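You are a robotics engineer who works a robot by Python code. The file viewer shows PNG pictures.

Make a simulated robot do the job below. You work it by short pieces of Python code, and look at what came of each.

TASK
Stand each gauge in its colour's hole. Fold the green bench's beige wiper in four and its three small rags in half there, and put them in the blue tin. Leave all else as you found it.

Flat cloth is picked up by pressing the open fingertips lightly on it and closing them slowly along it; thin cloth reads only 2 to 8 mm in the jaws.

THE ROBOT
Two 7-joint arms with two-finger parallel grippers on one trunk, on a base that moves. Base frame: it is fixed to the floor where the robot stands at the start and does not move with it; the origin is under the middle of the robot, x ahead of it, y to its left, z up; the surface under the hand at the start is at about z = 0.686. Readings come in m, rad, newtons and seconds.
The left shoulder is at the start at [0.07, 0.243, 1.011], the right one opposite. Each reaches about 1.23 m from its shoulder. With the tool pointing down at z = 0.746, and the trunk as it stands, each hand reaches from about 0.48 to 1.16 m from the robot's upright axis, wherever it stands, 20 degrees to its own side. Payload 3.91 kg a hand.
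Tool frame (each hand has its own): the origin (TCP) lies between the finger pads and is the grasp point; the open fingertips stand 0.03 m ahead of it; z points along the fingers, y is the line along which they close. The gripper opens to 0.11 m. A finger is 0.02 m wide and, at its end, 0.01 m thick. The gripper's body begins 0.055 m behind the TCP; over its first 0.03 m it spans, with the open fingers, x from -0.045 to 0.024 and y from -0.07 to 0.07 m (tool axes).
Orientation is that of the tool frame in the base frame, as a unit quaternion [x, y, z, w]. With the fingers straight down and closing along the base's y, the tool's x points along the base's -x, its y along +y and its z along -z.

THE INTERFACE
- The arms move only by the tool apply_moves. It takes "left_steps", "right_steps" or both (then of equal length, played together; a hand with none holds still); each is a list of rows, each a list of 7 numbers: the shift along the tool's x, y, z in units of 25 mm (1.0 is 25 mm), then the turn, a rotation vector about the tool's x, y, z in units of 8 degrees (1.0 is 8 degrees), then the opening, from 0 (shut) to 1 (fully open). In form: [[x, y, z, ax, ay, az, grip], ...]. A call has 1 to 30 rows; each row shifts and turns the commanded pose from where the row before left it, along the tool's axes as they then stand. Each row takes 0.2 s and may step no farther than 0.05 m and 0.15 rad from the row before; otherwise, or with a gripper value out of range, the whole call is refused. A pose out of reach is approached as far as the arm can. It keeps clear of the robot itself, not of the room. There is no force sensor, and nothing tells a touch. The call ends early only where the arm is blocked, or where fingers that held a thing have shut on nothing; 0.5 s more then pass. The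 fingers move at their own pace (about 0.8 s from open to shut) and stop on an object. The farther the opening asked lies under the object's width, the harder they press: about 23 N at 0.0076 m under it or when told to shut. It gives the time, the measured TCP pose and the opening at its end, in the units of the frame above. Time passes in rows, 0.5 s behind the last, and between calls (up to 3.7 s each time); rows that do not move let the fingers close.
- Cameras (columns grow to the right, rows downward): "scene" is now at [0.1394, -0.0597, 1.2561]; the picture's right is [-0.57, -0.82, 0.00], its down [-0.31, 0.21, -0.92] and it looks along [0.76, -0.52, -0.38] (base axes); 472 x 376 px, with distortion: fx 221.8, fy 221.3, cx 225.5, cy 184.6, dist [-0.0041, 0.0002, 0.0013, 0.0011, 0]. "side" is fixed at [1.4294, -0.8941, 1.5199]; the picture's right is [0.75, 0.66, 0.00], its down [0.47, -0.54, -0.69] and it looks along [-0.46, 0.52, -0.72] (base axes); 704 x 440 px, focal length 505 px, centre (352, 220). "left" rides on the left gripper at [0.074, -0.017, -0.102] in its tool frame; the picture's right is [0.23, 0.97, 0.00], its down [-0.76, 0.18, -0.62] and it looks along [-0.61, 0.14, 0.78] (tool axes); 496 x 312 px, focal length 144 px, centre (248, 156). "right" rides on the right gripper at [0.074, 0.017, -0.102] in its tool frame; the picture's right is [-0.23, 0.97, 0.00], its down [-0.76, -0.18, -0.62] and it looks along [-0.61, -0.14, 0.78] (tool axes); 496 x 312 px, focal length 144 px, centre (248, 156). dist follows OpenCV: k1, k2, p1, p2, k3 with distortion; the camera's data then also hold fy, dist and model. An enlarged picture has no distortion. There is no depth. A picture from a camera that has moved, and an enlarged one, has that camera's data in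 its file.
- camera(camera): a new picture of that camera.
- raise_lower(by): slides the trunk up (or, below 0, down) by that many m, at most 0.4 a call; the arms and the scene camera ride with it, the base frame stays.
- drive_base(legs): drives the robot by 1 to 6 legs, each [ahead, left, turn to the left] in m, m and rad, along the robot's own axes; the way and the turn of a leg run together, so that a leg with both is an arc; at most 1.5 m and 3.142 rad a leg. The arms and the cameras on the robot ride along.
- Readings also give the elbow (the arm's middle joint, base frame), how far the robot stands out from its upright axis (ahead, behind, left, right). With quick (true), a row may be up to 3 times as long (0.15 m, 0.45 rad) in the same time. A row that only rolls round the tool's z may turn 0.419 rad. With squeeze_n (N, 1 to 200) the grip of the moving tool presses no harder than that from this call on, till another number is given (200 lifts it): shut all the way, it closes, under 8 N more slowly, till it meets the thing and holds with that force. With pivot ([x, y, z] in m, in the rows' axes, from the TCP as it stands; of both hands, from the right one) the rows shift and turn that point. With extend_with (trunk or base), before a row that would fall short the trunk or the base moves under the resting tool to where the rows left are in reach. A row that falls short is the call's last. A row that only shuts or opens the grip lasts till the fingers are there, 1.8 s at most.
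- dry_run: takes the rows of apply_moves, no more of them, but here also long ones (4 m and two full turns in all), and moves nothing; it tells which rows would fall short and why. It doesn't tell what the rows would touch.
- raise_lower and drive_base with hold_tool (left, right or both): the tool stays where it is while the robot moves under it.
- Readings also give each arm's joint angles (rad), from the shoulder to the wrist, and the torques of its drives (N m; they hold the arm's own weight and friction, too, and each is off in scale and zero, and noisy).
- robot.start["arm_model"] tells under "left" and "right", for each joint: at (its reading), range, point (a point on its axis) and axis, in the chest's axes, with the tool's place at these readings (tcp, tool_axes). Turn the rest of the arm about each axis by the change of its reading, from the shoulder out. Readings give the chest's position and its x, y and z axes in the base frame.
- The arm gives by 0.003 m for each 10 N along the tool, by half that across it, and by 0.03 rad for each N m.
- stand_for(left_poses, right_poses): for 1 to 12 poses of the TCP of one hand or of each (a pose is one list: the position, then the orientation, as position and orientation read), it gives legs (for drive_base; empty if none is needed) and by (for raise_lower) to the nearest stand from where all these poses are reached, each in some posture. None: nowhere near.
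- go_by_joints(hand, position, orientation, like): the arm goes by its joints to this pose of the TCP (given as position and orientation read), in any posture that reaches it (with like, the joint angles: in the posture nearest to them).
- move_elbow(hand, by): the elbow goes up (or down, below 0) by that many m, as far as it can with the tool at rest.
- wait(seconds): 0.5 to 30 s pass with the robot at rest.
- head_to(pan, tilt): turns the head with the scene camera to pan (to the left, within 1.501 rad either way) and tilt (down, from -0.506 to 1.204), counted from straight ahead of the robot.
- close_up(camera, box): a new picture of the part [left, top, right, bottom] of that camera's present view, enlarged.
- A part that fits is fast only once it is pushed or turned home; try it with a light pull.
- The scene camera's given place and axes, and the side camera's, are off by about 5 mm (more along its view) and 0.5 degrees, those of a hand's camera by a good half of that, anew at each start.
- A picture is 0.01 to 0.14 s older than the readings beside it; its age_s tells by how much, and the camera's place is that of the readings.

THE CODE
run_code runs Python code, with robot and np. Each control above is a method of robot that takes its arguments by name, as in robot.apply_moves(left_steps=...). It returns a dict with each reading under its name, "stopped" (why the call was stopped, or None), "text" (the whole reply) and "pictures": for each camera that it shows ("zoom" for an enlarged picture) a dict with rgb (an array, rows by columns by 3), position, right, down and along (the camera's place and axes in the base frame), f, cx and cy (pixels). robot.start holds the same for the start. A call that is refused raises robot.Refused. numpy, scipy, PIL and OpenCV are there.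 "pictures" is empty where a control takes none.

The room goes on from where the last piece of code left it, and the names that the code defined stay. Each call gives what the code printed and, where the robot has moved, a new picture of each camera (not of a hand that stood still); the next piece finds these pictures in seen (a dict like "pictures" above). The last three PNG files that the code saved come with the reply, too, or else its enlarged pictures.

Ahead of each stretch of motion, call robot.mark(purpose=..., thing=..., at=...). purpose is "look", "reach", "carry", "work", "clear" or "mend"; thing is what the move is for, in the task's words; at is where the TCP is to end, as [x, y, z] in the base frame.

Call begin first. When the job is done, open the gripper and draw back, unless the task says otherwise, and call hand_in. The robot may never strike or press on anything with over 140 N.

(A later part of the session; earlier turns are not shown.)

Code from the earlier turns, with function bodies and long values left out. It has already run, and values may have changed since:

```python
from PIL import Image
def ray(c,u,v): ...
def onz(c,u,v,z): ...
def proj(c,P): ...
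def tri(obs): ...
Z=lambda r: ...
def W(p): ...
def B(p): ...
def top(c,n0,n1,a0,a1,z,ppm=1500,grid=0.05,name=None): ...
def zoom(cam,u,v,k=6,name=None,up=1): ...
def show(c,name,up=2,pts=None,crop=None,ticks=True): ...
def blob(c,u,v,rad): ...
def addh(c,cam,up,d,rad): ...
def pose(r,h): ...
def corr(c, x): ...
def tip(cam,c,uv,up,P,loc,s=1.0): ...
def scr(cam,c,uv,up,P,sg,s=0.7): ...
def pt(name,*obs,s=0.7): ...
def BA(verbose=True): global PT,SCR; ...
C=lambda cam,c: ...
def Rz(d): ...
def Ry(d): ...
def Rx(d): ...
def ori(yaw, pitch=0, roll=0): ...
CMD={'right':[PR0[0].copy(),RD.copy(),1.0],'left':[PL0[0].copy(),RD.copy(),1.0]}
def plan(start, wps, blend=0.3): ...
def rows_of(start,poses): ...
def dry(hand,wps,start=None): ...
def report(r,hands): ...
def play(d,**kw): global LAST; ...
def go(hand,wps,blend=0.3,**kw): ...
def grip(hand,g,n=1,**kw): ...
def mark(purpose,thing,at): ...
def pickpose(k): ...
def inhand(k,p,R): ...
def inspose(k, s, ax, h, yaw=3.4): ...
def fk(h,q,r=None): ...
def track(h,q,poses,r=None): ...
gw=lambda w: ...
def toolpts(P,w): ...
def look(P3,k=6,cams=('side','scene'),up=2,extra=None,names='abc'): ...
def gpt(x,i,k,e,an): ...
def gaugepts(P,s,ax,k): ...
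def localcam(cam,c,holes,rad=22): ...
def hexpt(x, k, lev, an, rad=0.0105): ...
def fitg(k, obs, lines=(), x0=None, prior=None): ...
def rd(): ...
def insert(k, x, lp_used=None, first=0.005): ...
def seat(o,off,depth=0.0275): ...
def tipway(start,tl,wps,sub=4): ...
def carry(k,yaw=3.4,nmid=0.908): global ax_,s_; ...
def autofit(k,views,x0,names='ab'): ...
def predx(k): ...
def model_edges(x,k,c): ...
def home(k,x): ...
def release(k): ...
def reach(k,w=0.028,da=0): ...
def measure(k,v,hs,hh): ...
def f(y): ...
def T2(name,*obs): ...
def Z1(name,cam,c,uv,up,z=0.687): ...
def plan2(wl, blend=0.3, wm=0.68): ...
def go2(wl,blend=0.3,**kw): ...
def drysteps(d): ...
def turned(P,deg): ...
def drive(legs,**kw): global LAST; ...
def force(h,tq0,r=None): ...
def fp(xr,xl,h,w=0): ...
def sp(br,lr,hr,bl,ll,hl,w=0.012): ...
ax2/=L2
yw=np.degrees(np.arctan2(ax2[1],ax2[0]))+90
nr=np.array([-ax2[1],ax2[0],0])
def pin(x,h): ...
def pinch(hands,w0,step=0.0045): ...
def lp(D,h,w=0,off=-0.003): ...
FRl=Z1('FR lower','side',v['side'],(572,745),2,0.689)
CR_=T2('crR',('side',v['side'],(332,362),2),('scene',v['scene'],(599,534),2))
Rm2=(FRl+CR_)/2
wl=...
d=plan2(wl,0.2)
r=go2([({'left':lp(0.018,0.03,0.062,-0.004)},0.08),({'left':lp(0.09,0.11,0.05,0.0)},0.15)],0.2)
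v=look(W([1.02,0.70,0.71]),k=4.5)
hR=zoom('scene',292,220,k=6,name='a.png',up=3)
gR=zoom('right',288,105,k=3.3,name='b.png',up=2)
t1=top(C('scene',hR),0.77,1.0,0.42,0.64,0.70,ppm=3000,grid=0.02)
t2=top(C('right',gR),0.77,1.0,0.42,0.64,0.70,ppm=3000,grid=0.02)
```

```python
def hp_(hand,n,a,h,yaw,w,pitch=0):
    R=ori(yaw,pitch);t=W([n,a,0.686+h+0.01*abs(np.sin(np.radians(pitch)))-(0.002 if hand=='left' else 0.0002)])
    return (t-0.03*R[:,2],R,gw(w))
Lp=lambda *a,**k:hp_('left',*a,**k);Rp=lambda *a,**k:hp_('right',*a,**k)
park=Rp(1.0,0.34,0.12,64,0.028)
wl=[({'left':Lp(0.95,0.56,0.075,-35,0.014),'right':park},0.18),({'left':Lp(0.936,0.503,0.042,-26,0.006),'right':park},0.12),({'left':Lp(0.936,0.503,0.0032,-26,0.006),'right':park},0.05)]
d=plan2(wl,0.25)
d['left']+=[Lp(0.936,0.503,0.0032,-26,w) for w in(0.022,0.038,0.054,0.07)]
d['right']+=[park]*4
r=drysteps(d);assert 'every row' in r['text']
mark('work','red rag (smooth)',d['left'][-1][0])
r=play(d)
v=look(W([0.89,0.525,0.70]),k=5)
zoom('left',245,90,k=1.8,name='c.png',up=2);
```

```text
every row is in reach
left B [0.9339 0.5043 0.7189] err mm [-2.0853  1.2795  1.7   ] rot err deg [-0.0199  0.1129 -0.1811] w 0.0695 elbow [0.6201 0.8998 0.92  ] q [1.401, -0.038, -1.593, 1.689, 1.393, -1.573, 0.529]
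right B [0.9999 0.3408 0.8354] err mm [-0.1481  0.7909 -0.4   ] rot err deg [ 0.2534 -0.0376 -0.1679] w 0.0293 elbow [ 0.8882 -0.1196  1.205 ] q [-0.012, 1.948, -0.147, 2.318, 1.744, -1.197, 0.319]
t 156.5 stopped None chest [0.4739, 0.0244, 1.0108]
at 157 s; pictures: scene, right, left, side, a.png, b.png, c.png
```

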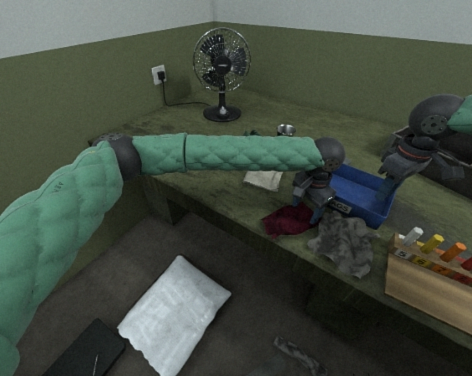

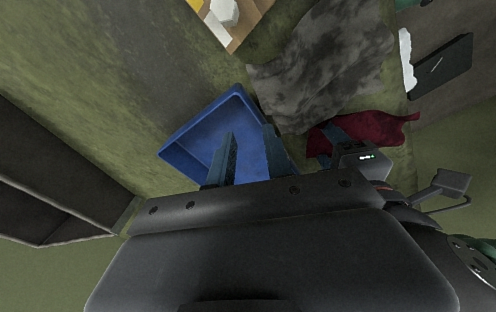

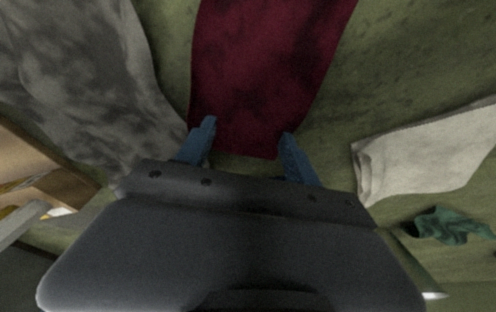

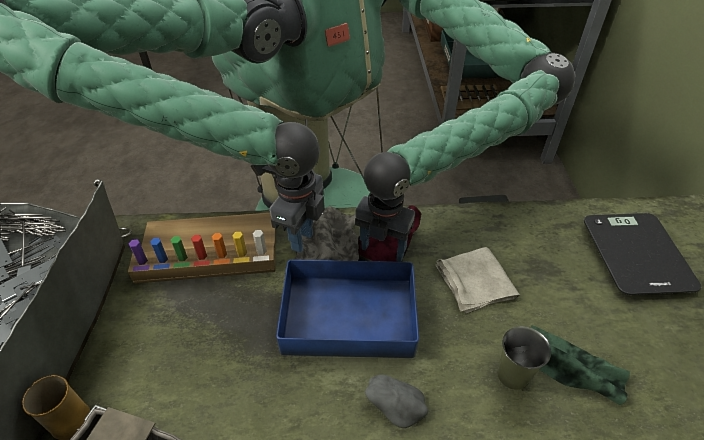

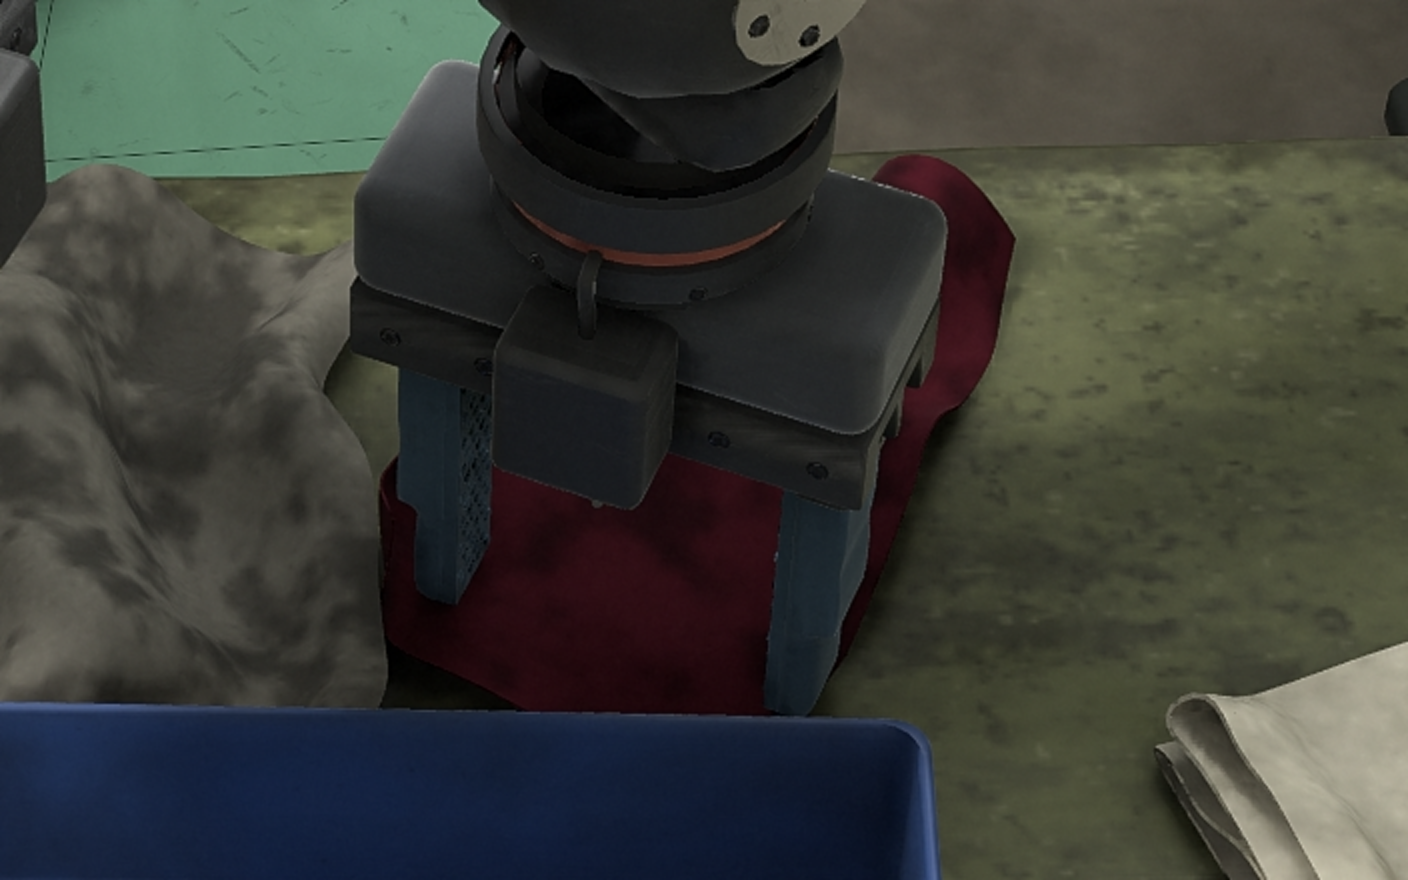

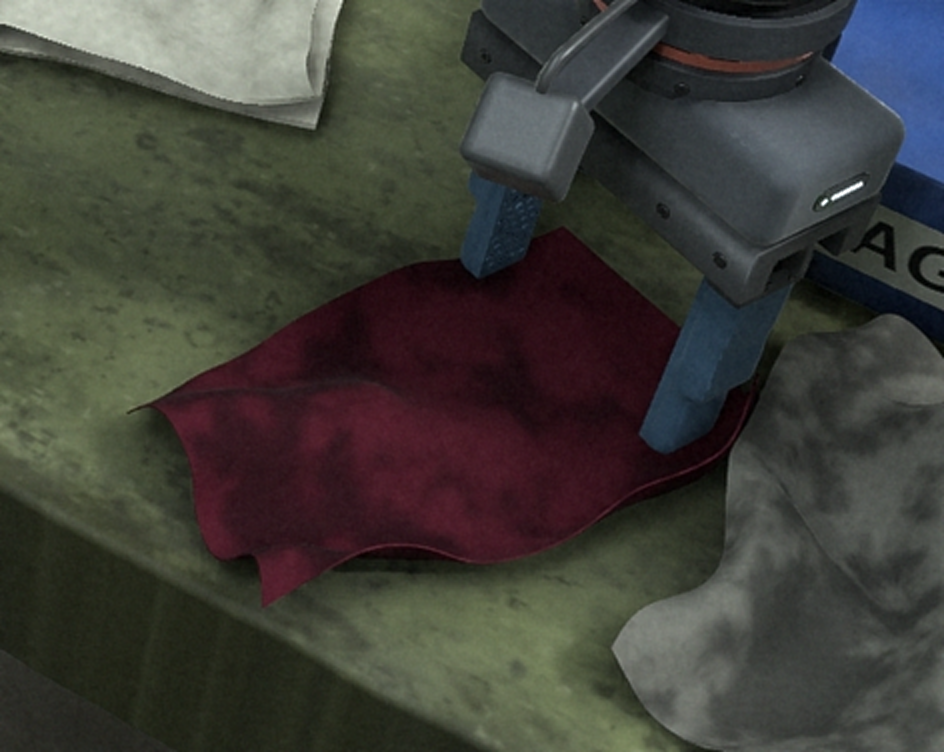

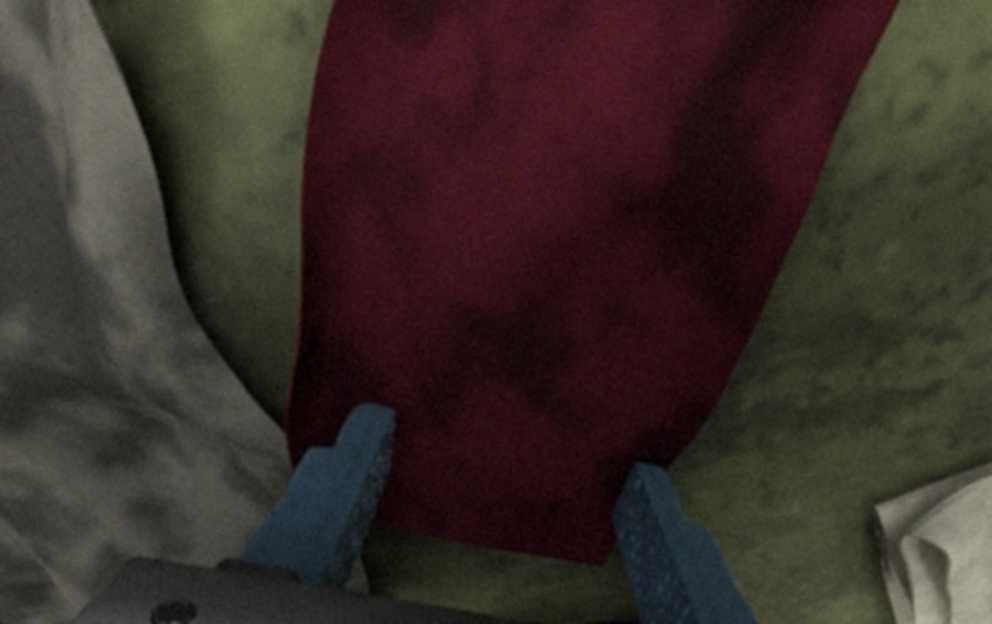

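```python
wl=[({'left':Lp(0.932,0.505,0.018,-26,0.07)},0.08),({'left':Lp(0.88,0.535,0.045,-26,0.03)},0.14),({'left':Lp(0.834,0.564,0.042,-26,0.006)},0.1),({'left':Lp(0.834,0.562,0.0032,-26,0.006)},0.05)]
d=plan2(wl,0.25)
d['left']+=[Lp(0.834-0.001*i,0.562-0.002*i,0.0032,-26,w) for i,w in enumerate((0.022,0.038,0.054,0.068),1)]
mark('work','red rag (smooth)',d['left'][-1][0])
r=play(d)
mark('clear','red rag',Lp(0.80,0.575,0.05,-26,0.05,25)[0])
r=go2([({'left':Lp(0.83,0.554,0.02,-26,0.068)},0.08),({'left':Lp(0.82,0.565,0.05,-26,0.05,22)},0.12)],0.2)
v=look(W([0.89,0.525,0.70]),k=5)
zoom('right',360,130,k=3,name='c.png',up=2);
```

```text
left B [0.8288 0.5558 0.7194] err mm [-1.2275  1.7683  2.2   ] rot err deg [ 0.0929  0.1327 -0.0211] w 0.0682 elbow [0.5509 0.975  0.913 ] q [1.393, 0.152, -1.599, 1.967, 1.381, -1.587, 0.616]
t 159.8 stopped None chest [0.4737, 0.0253, 1.0093]
left B [0.8087 0.5713 0.7676] err mm [-1.199   1.333   2.0384] rot err deg [ 0.0519 -0.0664 -0.0915] w 0.0502 elbow [0.4792 1.0275 0.901 ] q [1.353, 0.312, -1.513, 2.173, 1.154, -1.372, 0.656]
t 161.2 stopped None chest [0.4737, 0.0258, 1.0118]
at 161 s; pictures: scene, left, side, a.png, b.png, c.png
```

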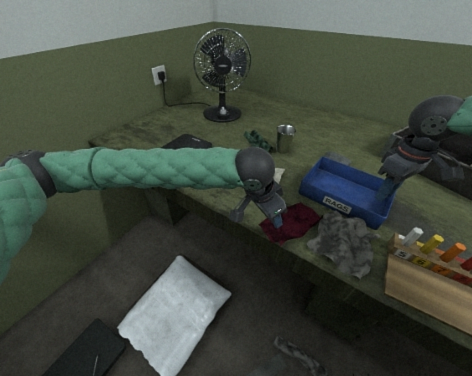

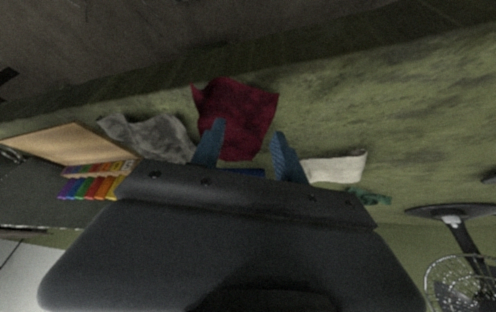

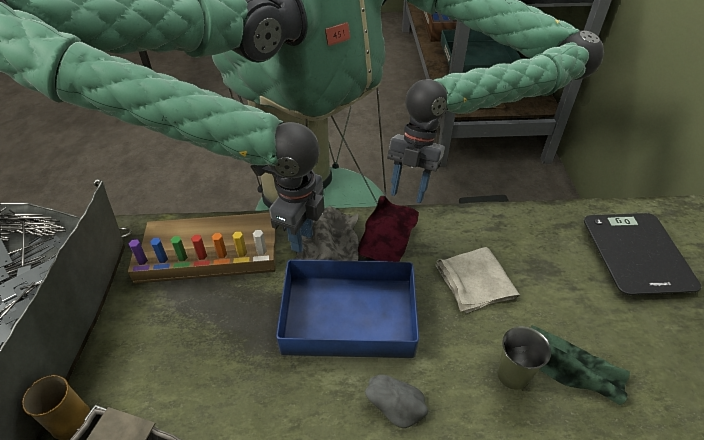

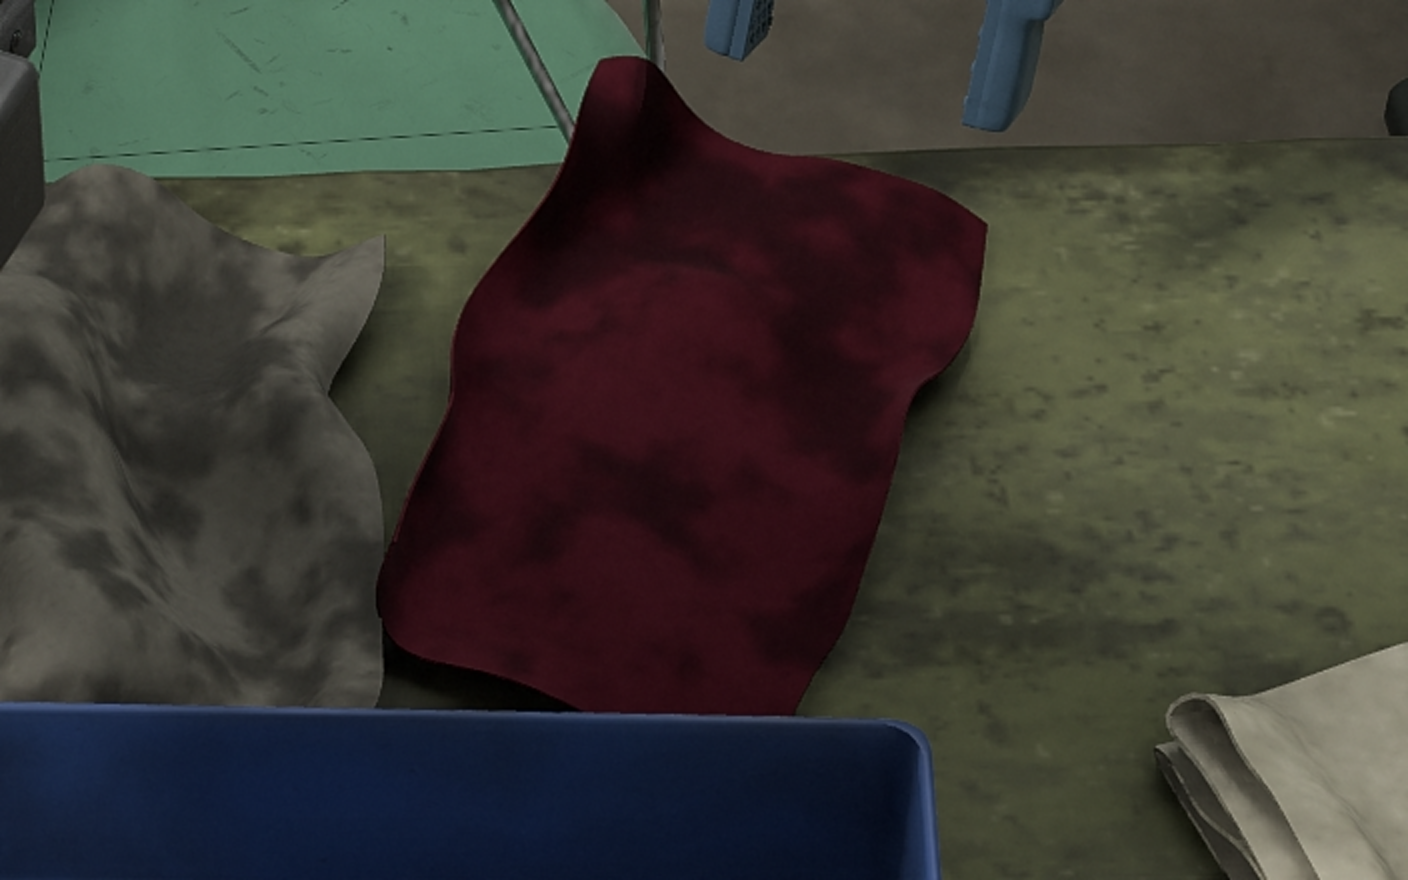

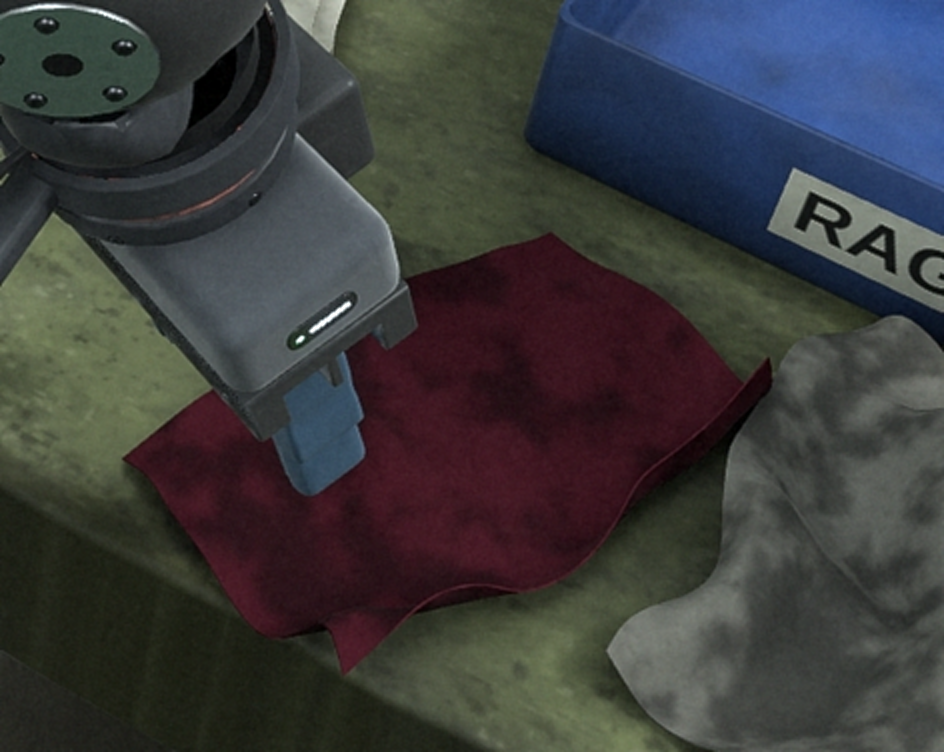

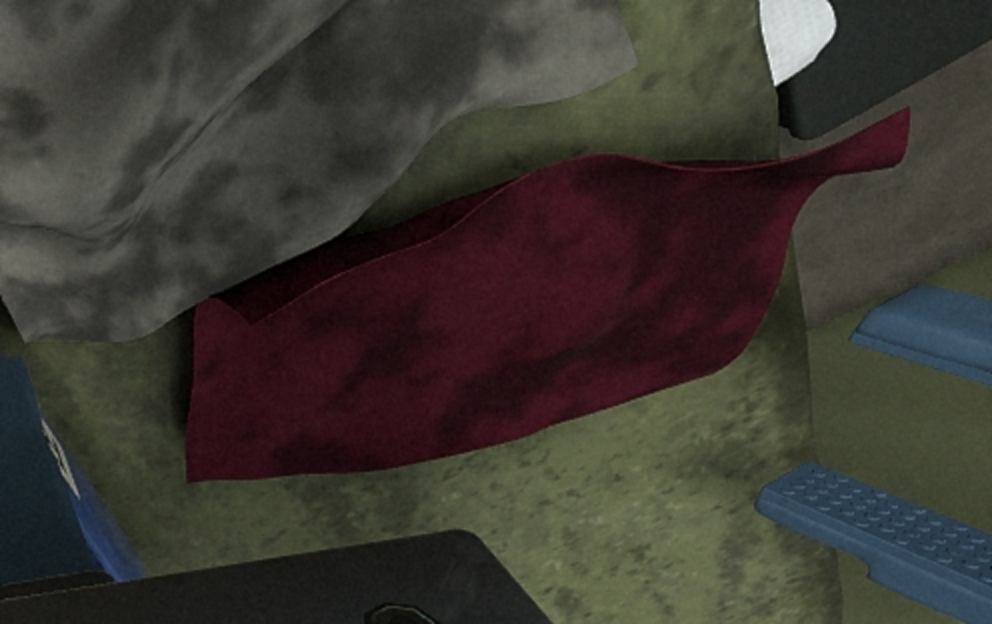

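```python
gq=zoom('right',360,130,k=3)
rNL=T2('NL',('side',v['side'],(988,224),2),('scene',v['scene'],(122,458),2))
rNR=T2('NR',('right',gq,(910,106),2),('scene',v['scene'],(344,675),2))
rFL=T2('FL',('right',gq,(187,483),2),('scene',v['scene'],(552,233),2))
rFR=T2('FR',('right',gq,(250,324),2),('scene',v['scene'],(770,358),2))
T2('FR b',('side',v['side'],(391,543),2),('scene',v['scene'],(770,358),2))
Z1('far mid','scene',v['scene'],(660,298),2,0.695);Z1('flange base','scene',v['scene'],(752,395),2,0.689);Z1('near mid','scene',v['scene'],(215,565),2,0.689)
t1=top(C('scene',v['scene']),0.75,1.0,0.42,0.64,0.69,ppm=3000,grid=0.02);t2=top(C('side',v['side']),0.75,1.0,0.42,0.64,0.69,ppm=3000,grid=0.02)
Image.fromarray(np.clip(np.hstack([t1,t2]).astype(float)*1.7,0,255).astype(np.uint8)).save('c.png')
```

```text
NL [0.8132 0.6004 0.6864] 0.2
NR [0.7717 0.5127 0.7036] 0.1
FL [0.9769 0.5299 0.6853] 0.3
FR [0.9331 0.4538 0.7163] 0.0
FR b [0.9325 0.4534 0.7169] 0.5
far mid [0.9592 0.4901 0.695 ]
flange base [0.9429 0.4543 0.689 ]
near mid [0.7934 0.5599 0.689 ]
at 161 s; pictures: c.png
```

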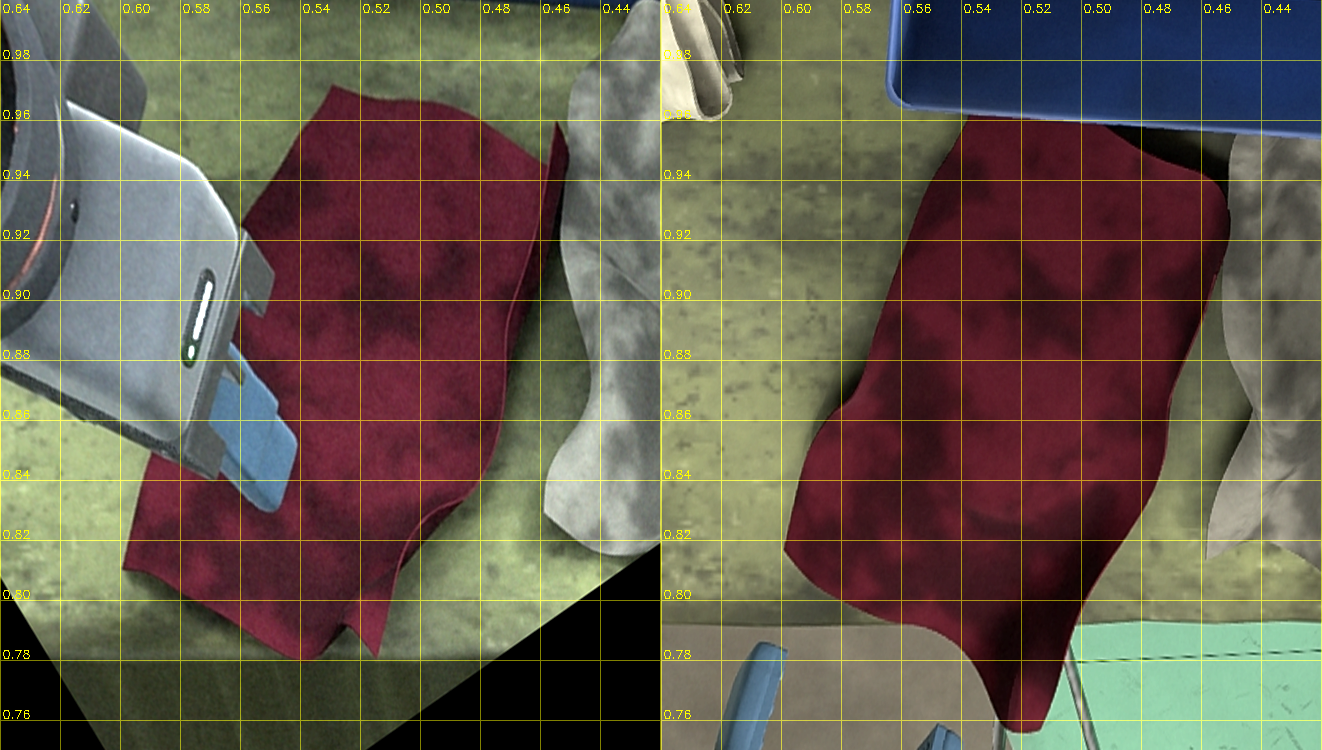

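```python
az=-23.4;us=np.array([np.cos(np.radians(az)),np.sin(np.radians(az))]);ul=np.array([-us[1],us[0]])
O=np.array([0.8132,0.6004])-ul*0.054
S=lambda s,l=0:tuple(O+us*s+ul*l)
print([( (P[:2]-O)@us,(P[:2]-O)@ul) for P in(rNL,rNR,rFL,rFR)])
pinL=Lp(*S(0.070,0.006),0.0015,az,0.05,35)
yR=az+90
wl=[({'left':Lp(*S(0.066,0.006),0.025,az,0.05,35),'right':Rp(*S(0.158,-0.03),0.08,yR,0.026)},0.15),
    ({'left':pinL,'right':Rp(*S(0.152,-0.014),0.04,yR,0.026)},0.07),
    ({'left':pinL,'right':Rp(*S(0.150,-0.014),0.023,yR,0.026)},0.06),
    ({'left':pinL,'right':Rp(*S(0.150,-0.036),0.018,yR,0.026)},0.05),
    ({'left':pinL,'right':Rp(*S(0.150,-0.046),0.0045,yR,0.026)},0.04),
    ({'left':pinL,'right':Rp(*S(0.152,-0.042),0.022,yR,0.026)},0.06),
    ({'left':pinL,'right':Rp(*S(0.158,0.0),0.022,yR,0.026)},0.08)]
d=plan2(wl,0.15);r=drysteps(d);assert 'every row' in r['text']
later=[Rp(*S(0.158),0.0,yR,0),Rp(*S(0.09),0.06,yR,0),Rp(*S(0.025),0.015,yR,0),Rp(*S(0.0),0.006,yR,0)]
r=drysteps({'right':later})
mark('work','red rag (smooth)',wl[-1][0]['right'][0])
r=play(d)
v=look(W([0.89,0.525,0.70]),k=5)
zoom('right',260,120,k=2,name='c.png',up=2);
```

```text
[(np.float64(-2.9443968527068962e-05), np.float64(0.054020713168109524)), (np.float64(-0.003264101836625562), np.float64(-0.042917854318693494)), (np.float64(0.17823035876026685), np.float64(0.054283174188717635)), (np.float64(0.16821521595018452), np.float64(-0.032893205218279264))]
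every row is in reach
right hand would fall short: row 3, 4 (row 3: the arm would meet the other arm; short by 0.021 m and 0.0 rad; the last pose is in reach with the trunk moved by 0.25 m; with extend_with the robot looks for a place from which the rows are in reach)
left B [0.8413 0.537  0.7183] err mm [-1.324   1.6517  2.4897] rot err deg [ 0.0496  0.2194 -0.2923] w 0.0502 elbow [0.4796 1.0063 0.835 ] q [1.232, 0.283, -1.552, 2.152, 0.848, -1.218, 0.74]
right B [0.9367 0.4885 0.7379] err mm [-0.0229  0.3953  0.1   ] rot err deg [ 0.0636  0.0954 -0.2056] w 0.0265 elbow [0.9891 0.0972 1.245 ] q [-0.74, 2.248, 0.361, 2.304, 1.637, -0.892, 0.665]
t 165.2 stopped None chest [0.475, 0.027, 1.0098]
at 165 s; pictures: scene, right, left, side, a.png, b.png, c.png
```

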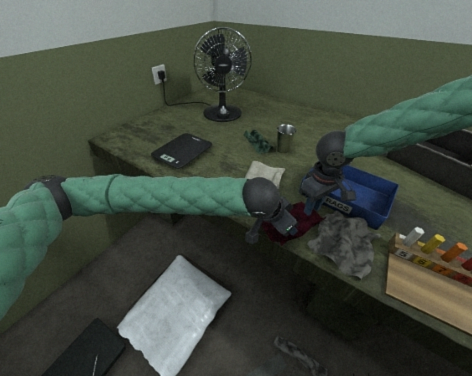

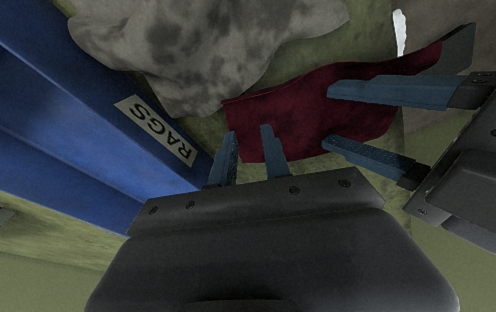

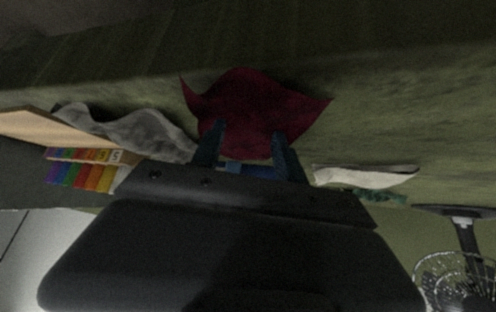

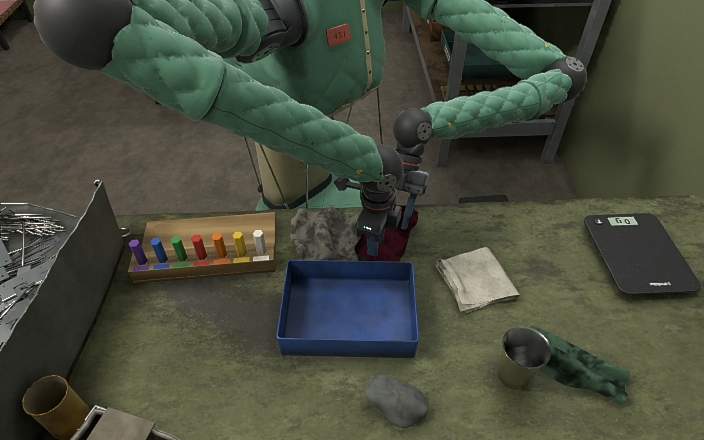

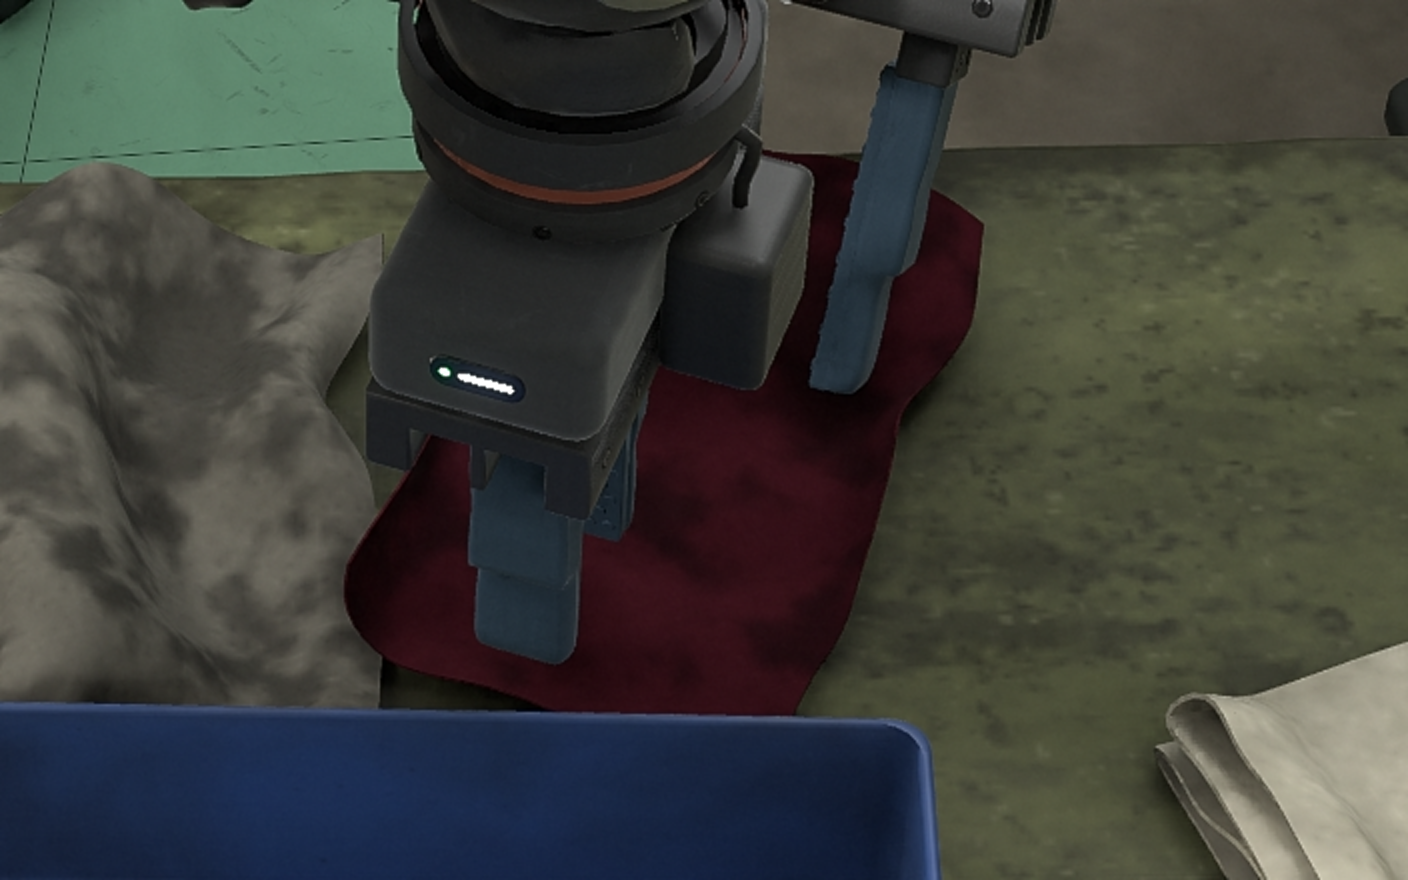

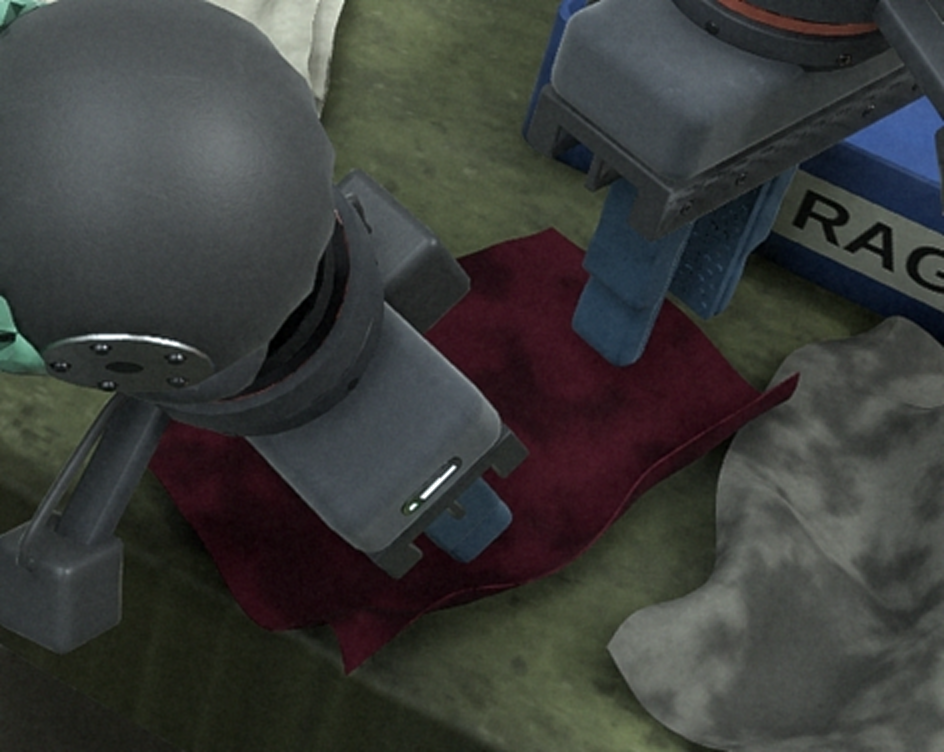

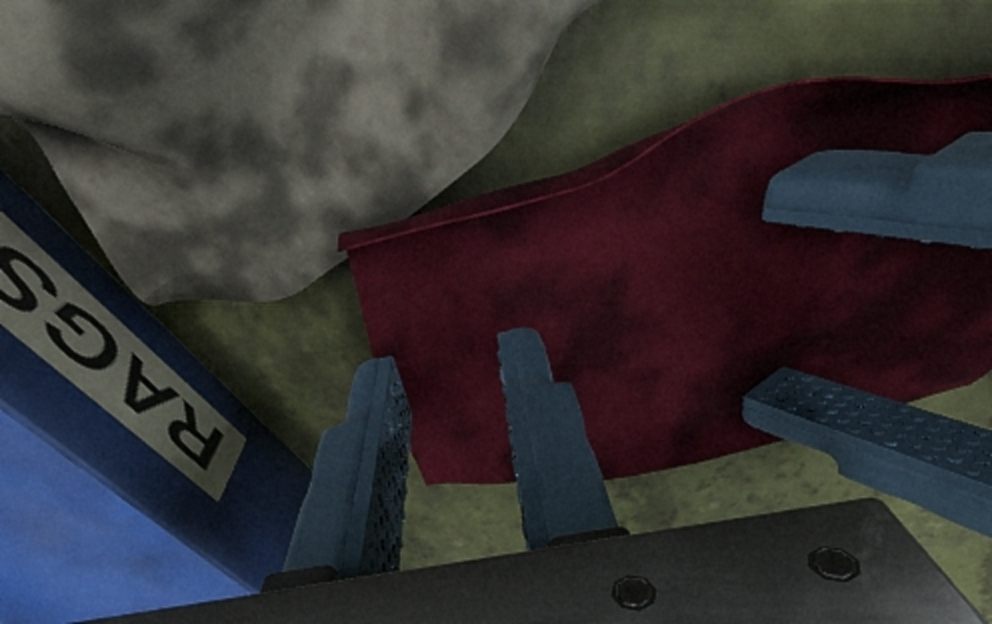

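```python
mark('reach','red rag',Rp(*S(0.158),-0.001,yR,0.026)[0])
r=go2([({'right':Rp(*S(0.158),0.006,yR,0.026)},0.05),({'right':Rp(*S(0.158),-0.001,yR,0.026)},0.02)],0.1)
mark('work','red rag',Rp(*S(0.03),0.018,yR,0)[0])
def pinch_rows(f,s0,w0,sgn,step=0.0033):
    ws=list(np.arange(w0-step,0.004,-step))+[0.0]
    return [f(s0+sgn*(w0-max(w,0.0025))/2,w) for w in ws]
rows=pinch_rows(lambda s,w:Rp(*S(s),-0.001,yR,w),0.158,0.0265,-1)
r=play({'right':rows+[rows[-1]]})
assert 0.0012<r['right_width']<0.009
r=go2([({'right':Rp(*S(0.141),0.024,yR,0)},0.05),({'right':Rp(*S(0.126),0.045,yR,0)},0.06)],0.2)
v=look(W([0.89,0.525,0.70]),k=5)
zoom('right',260,120,k=2,name='c.png',up=2);
```

```text
right B [0.9364 0.4887 0.7171] err mm [-0.3801  0.6012  2.3   ] rot err deg [ 0.0636  0.0953 -0.0928] w 0.0265 elbow [0.9967 0.1093 1.237 ] q [-0.782, 2.258, 0.356, 2.295, 1.593, -0.86, 0.693]
t 166.4 stopped None chest [0.4747, 0.027, 1.01]
right B [0.9265 0.4936 0.7171] err mm [0.7875 0.7556 2.3   ] rot err deg [ 0.1589  0.0318 -0.0928] w 0.0023 elbow [0.9972 0.1185 1.239 ] q [-0.792, 2.276, 0.37, 2.307, 1.588, -0.855, 0.723]
t 168.4 stopped None chest [0.4744, 0.0271, 1.0099]
right B [0.9072 0.5015 0.761 ] err mm [-0.231   0.6781  0.2   ] rot err deg [ 0.2225  0.1271 -0.0928] w 0.0023 elbow [0.9839 0.1105 1.263 ] q [-0.717, 2.283, 0.4, 2.347, 1.667, -0.901, 0.723]
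t 170.0 stopped None chest [0.4748, 0.027, 1.0098]
at 170 s; pictures: scene, right, side, a.png, b.png, c.png
```

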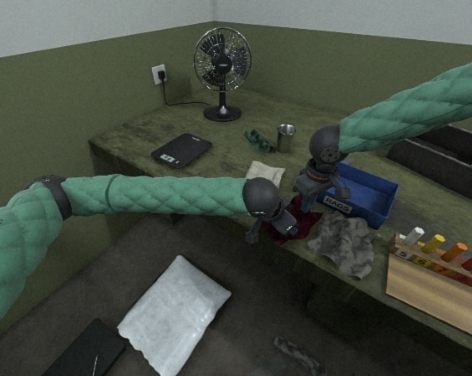

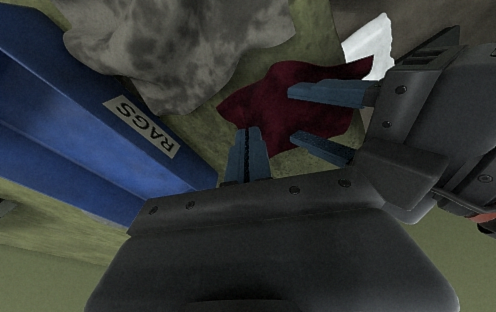

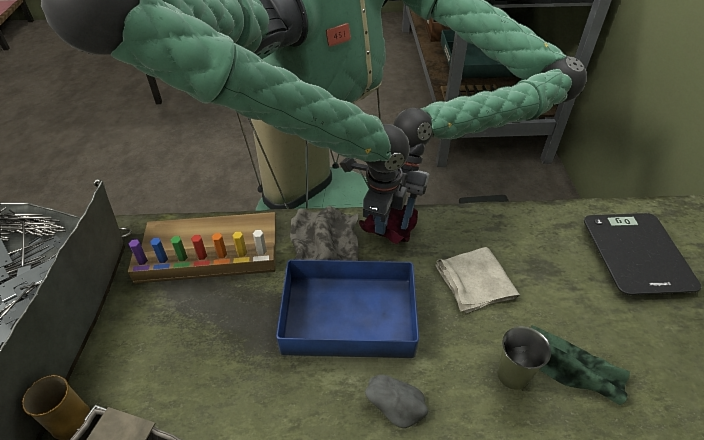

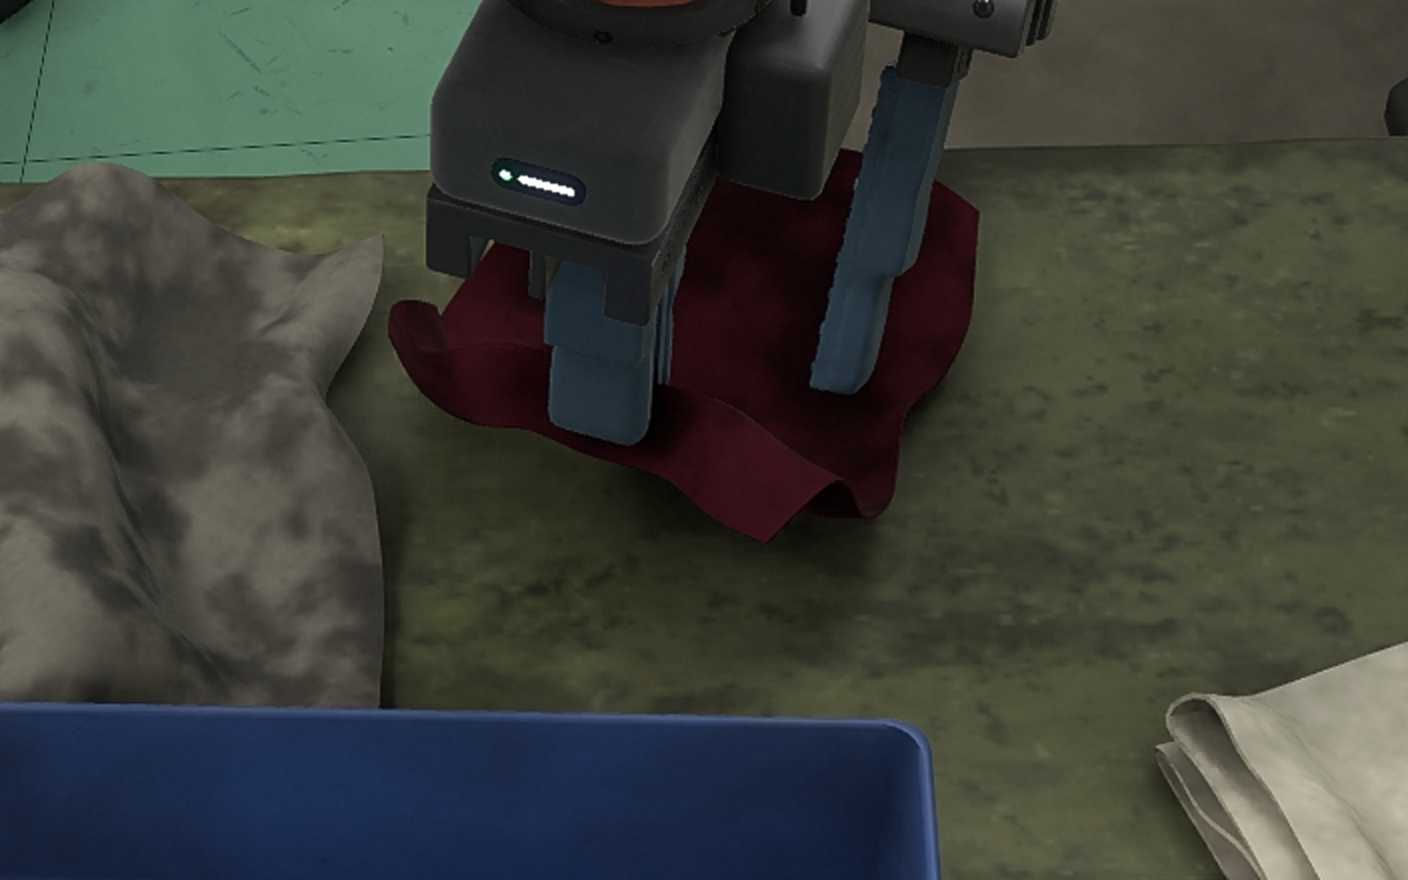

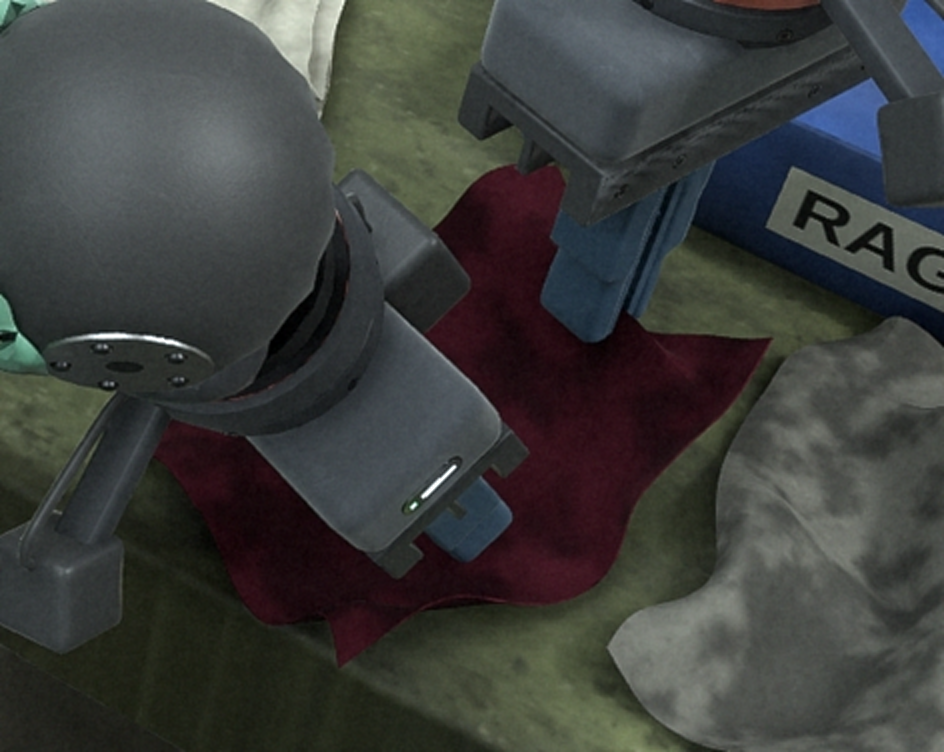

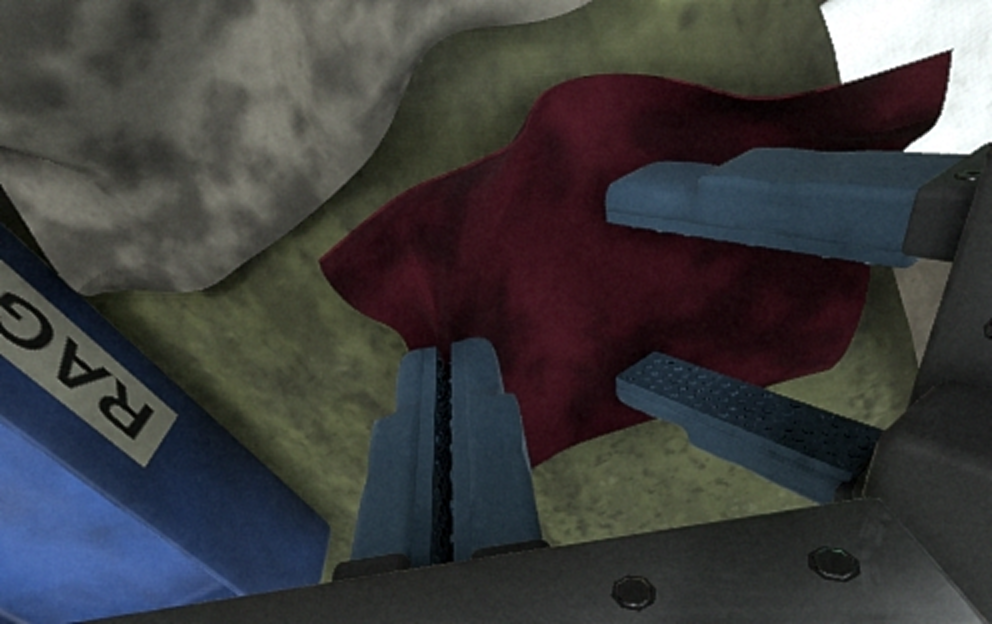

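```python
Rc=tuple(CMD['right'])
lpark=Lp(0.83,0.70,0.075,az,0.055,0)
wl=[({'right':Rc,'left':Lp(*S(0.062,0.006),0.022,az,0.05,35)},0.08),
    ({'right':Rp(*S(0.108),0.056,yR,0),'left':Lp(*S(0.01,0.04),0.055,az,0.05,30)},0.15),
    ({'right':Rp(*S(0.078),0.058,yR,0),'left':Lp(*S(-0.01,0.11),0.07,az,0.055,15)},0.15),
    ({'right':Rp(*S(0.050),0.045,yR,0),'left':lpark},0.12),
    ({'right':Rp(*S(0.040),0.034,yR,0),'left':lpark},0.05)]
d=plan2(wl,0.25);r=drysteps(d);assert 'every row' in r['text']
r=play(d)
v=look(W([0.84,0.535,0.70]),k=5.5)
zoom('right',235,120,k=2.2,name='c.png',up=2);
```

```text
every row is in reach
right B [0.8283 0.5362 0.7486] err mm [-0.1275  1.2155 -1.2   ] rot err deg [ 0.1272  0.1907 -0.0928] w 0.0023 elbow [0.9989 0.185  1.258 ] q [-0.846, 2.389, 0.546, 2.424, 1.578, -0.887, 0.984]
left B [0.8286 0.7012 0.7909] err mm [-1.3609  1.1692  1.9   ] rot err deg [-0.1124 -0.0225 -0.2367] w 0.0542 elbow [0.4647 1.0484 0.969 ] q [1.485, 0.361, -1.529, 1.96, 1.496, -1.609, 0.44]
t 173.0 stopped None chest [0.4757, 0.0277, 1.011]
at 173 s; pictures: scene, right, left, side, a.png, b.png, c.png
```

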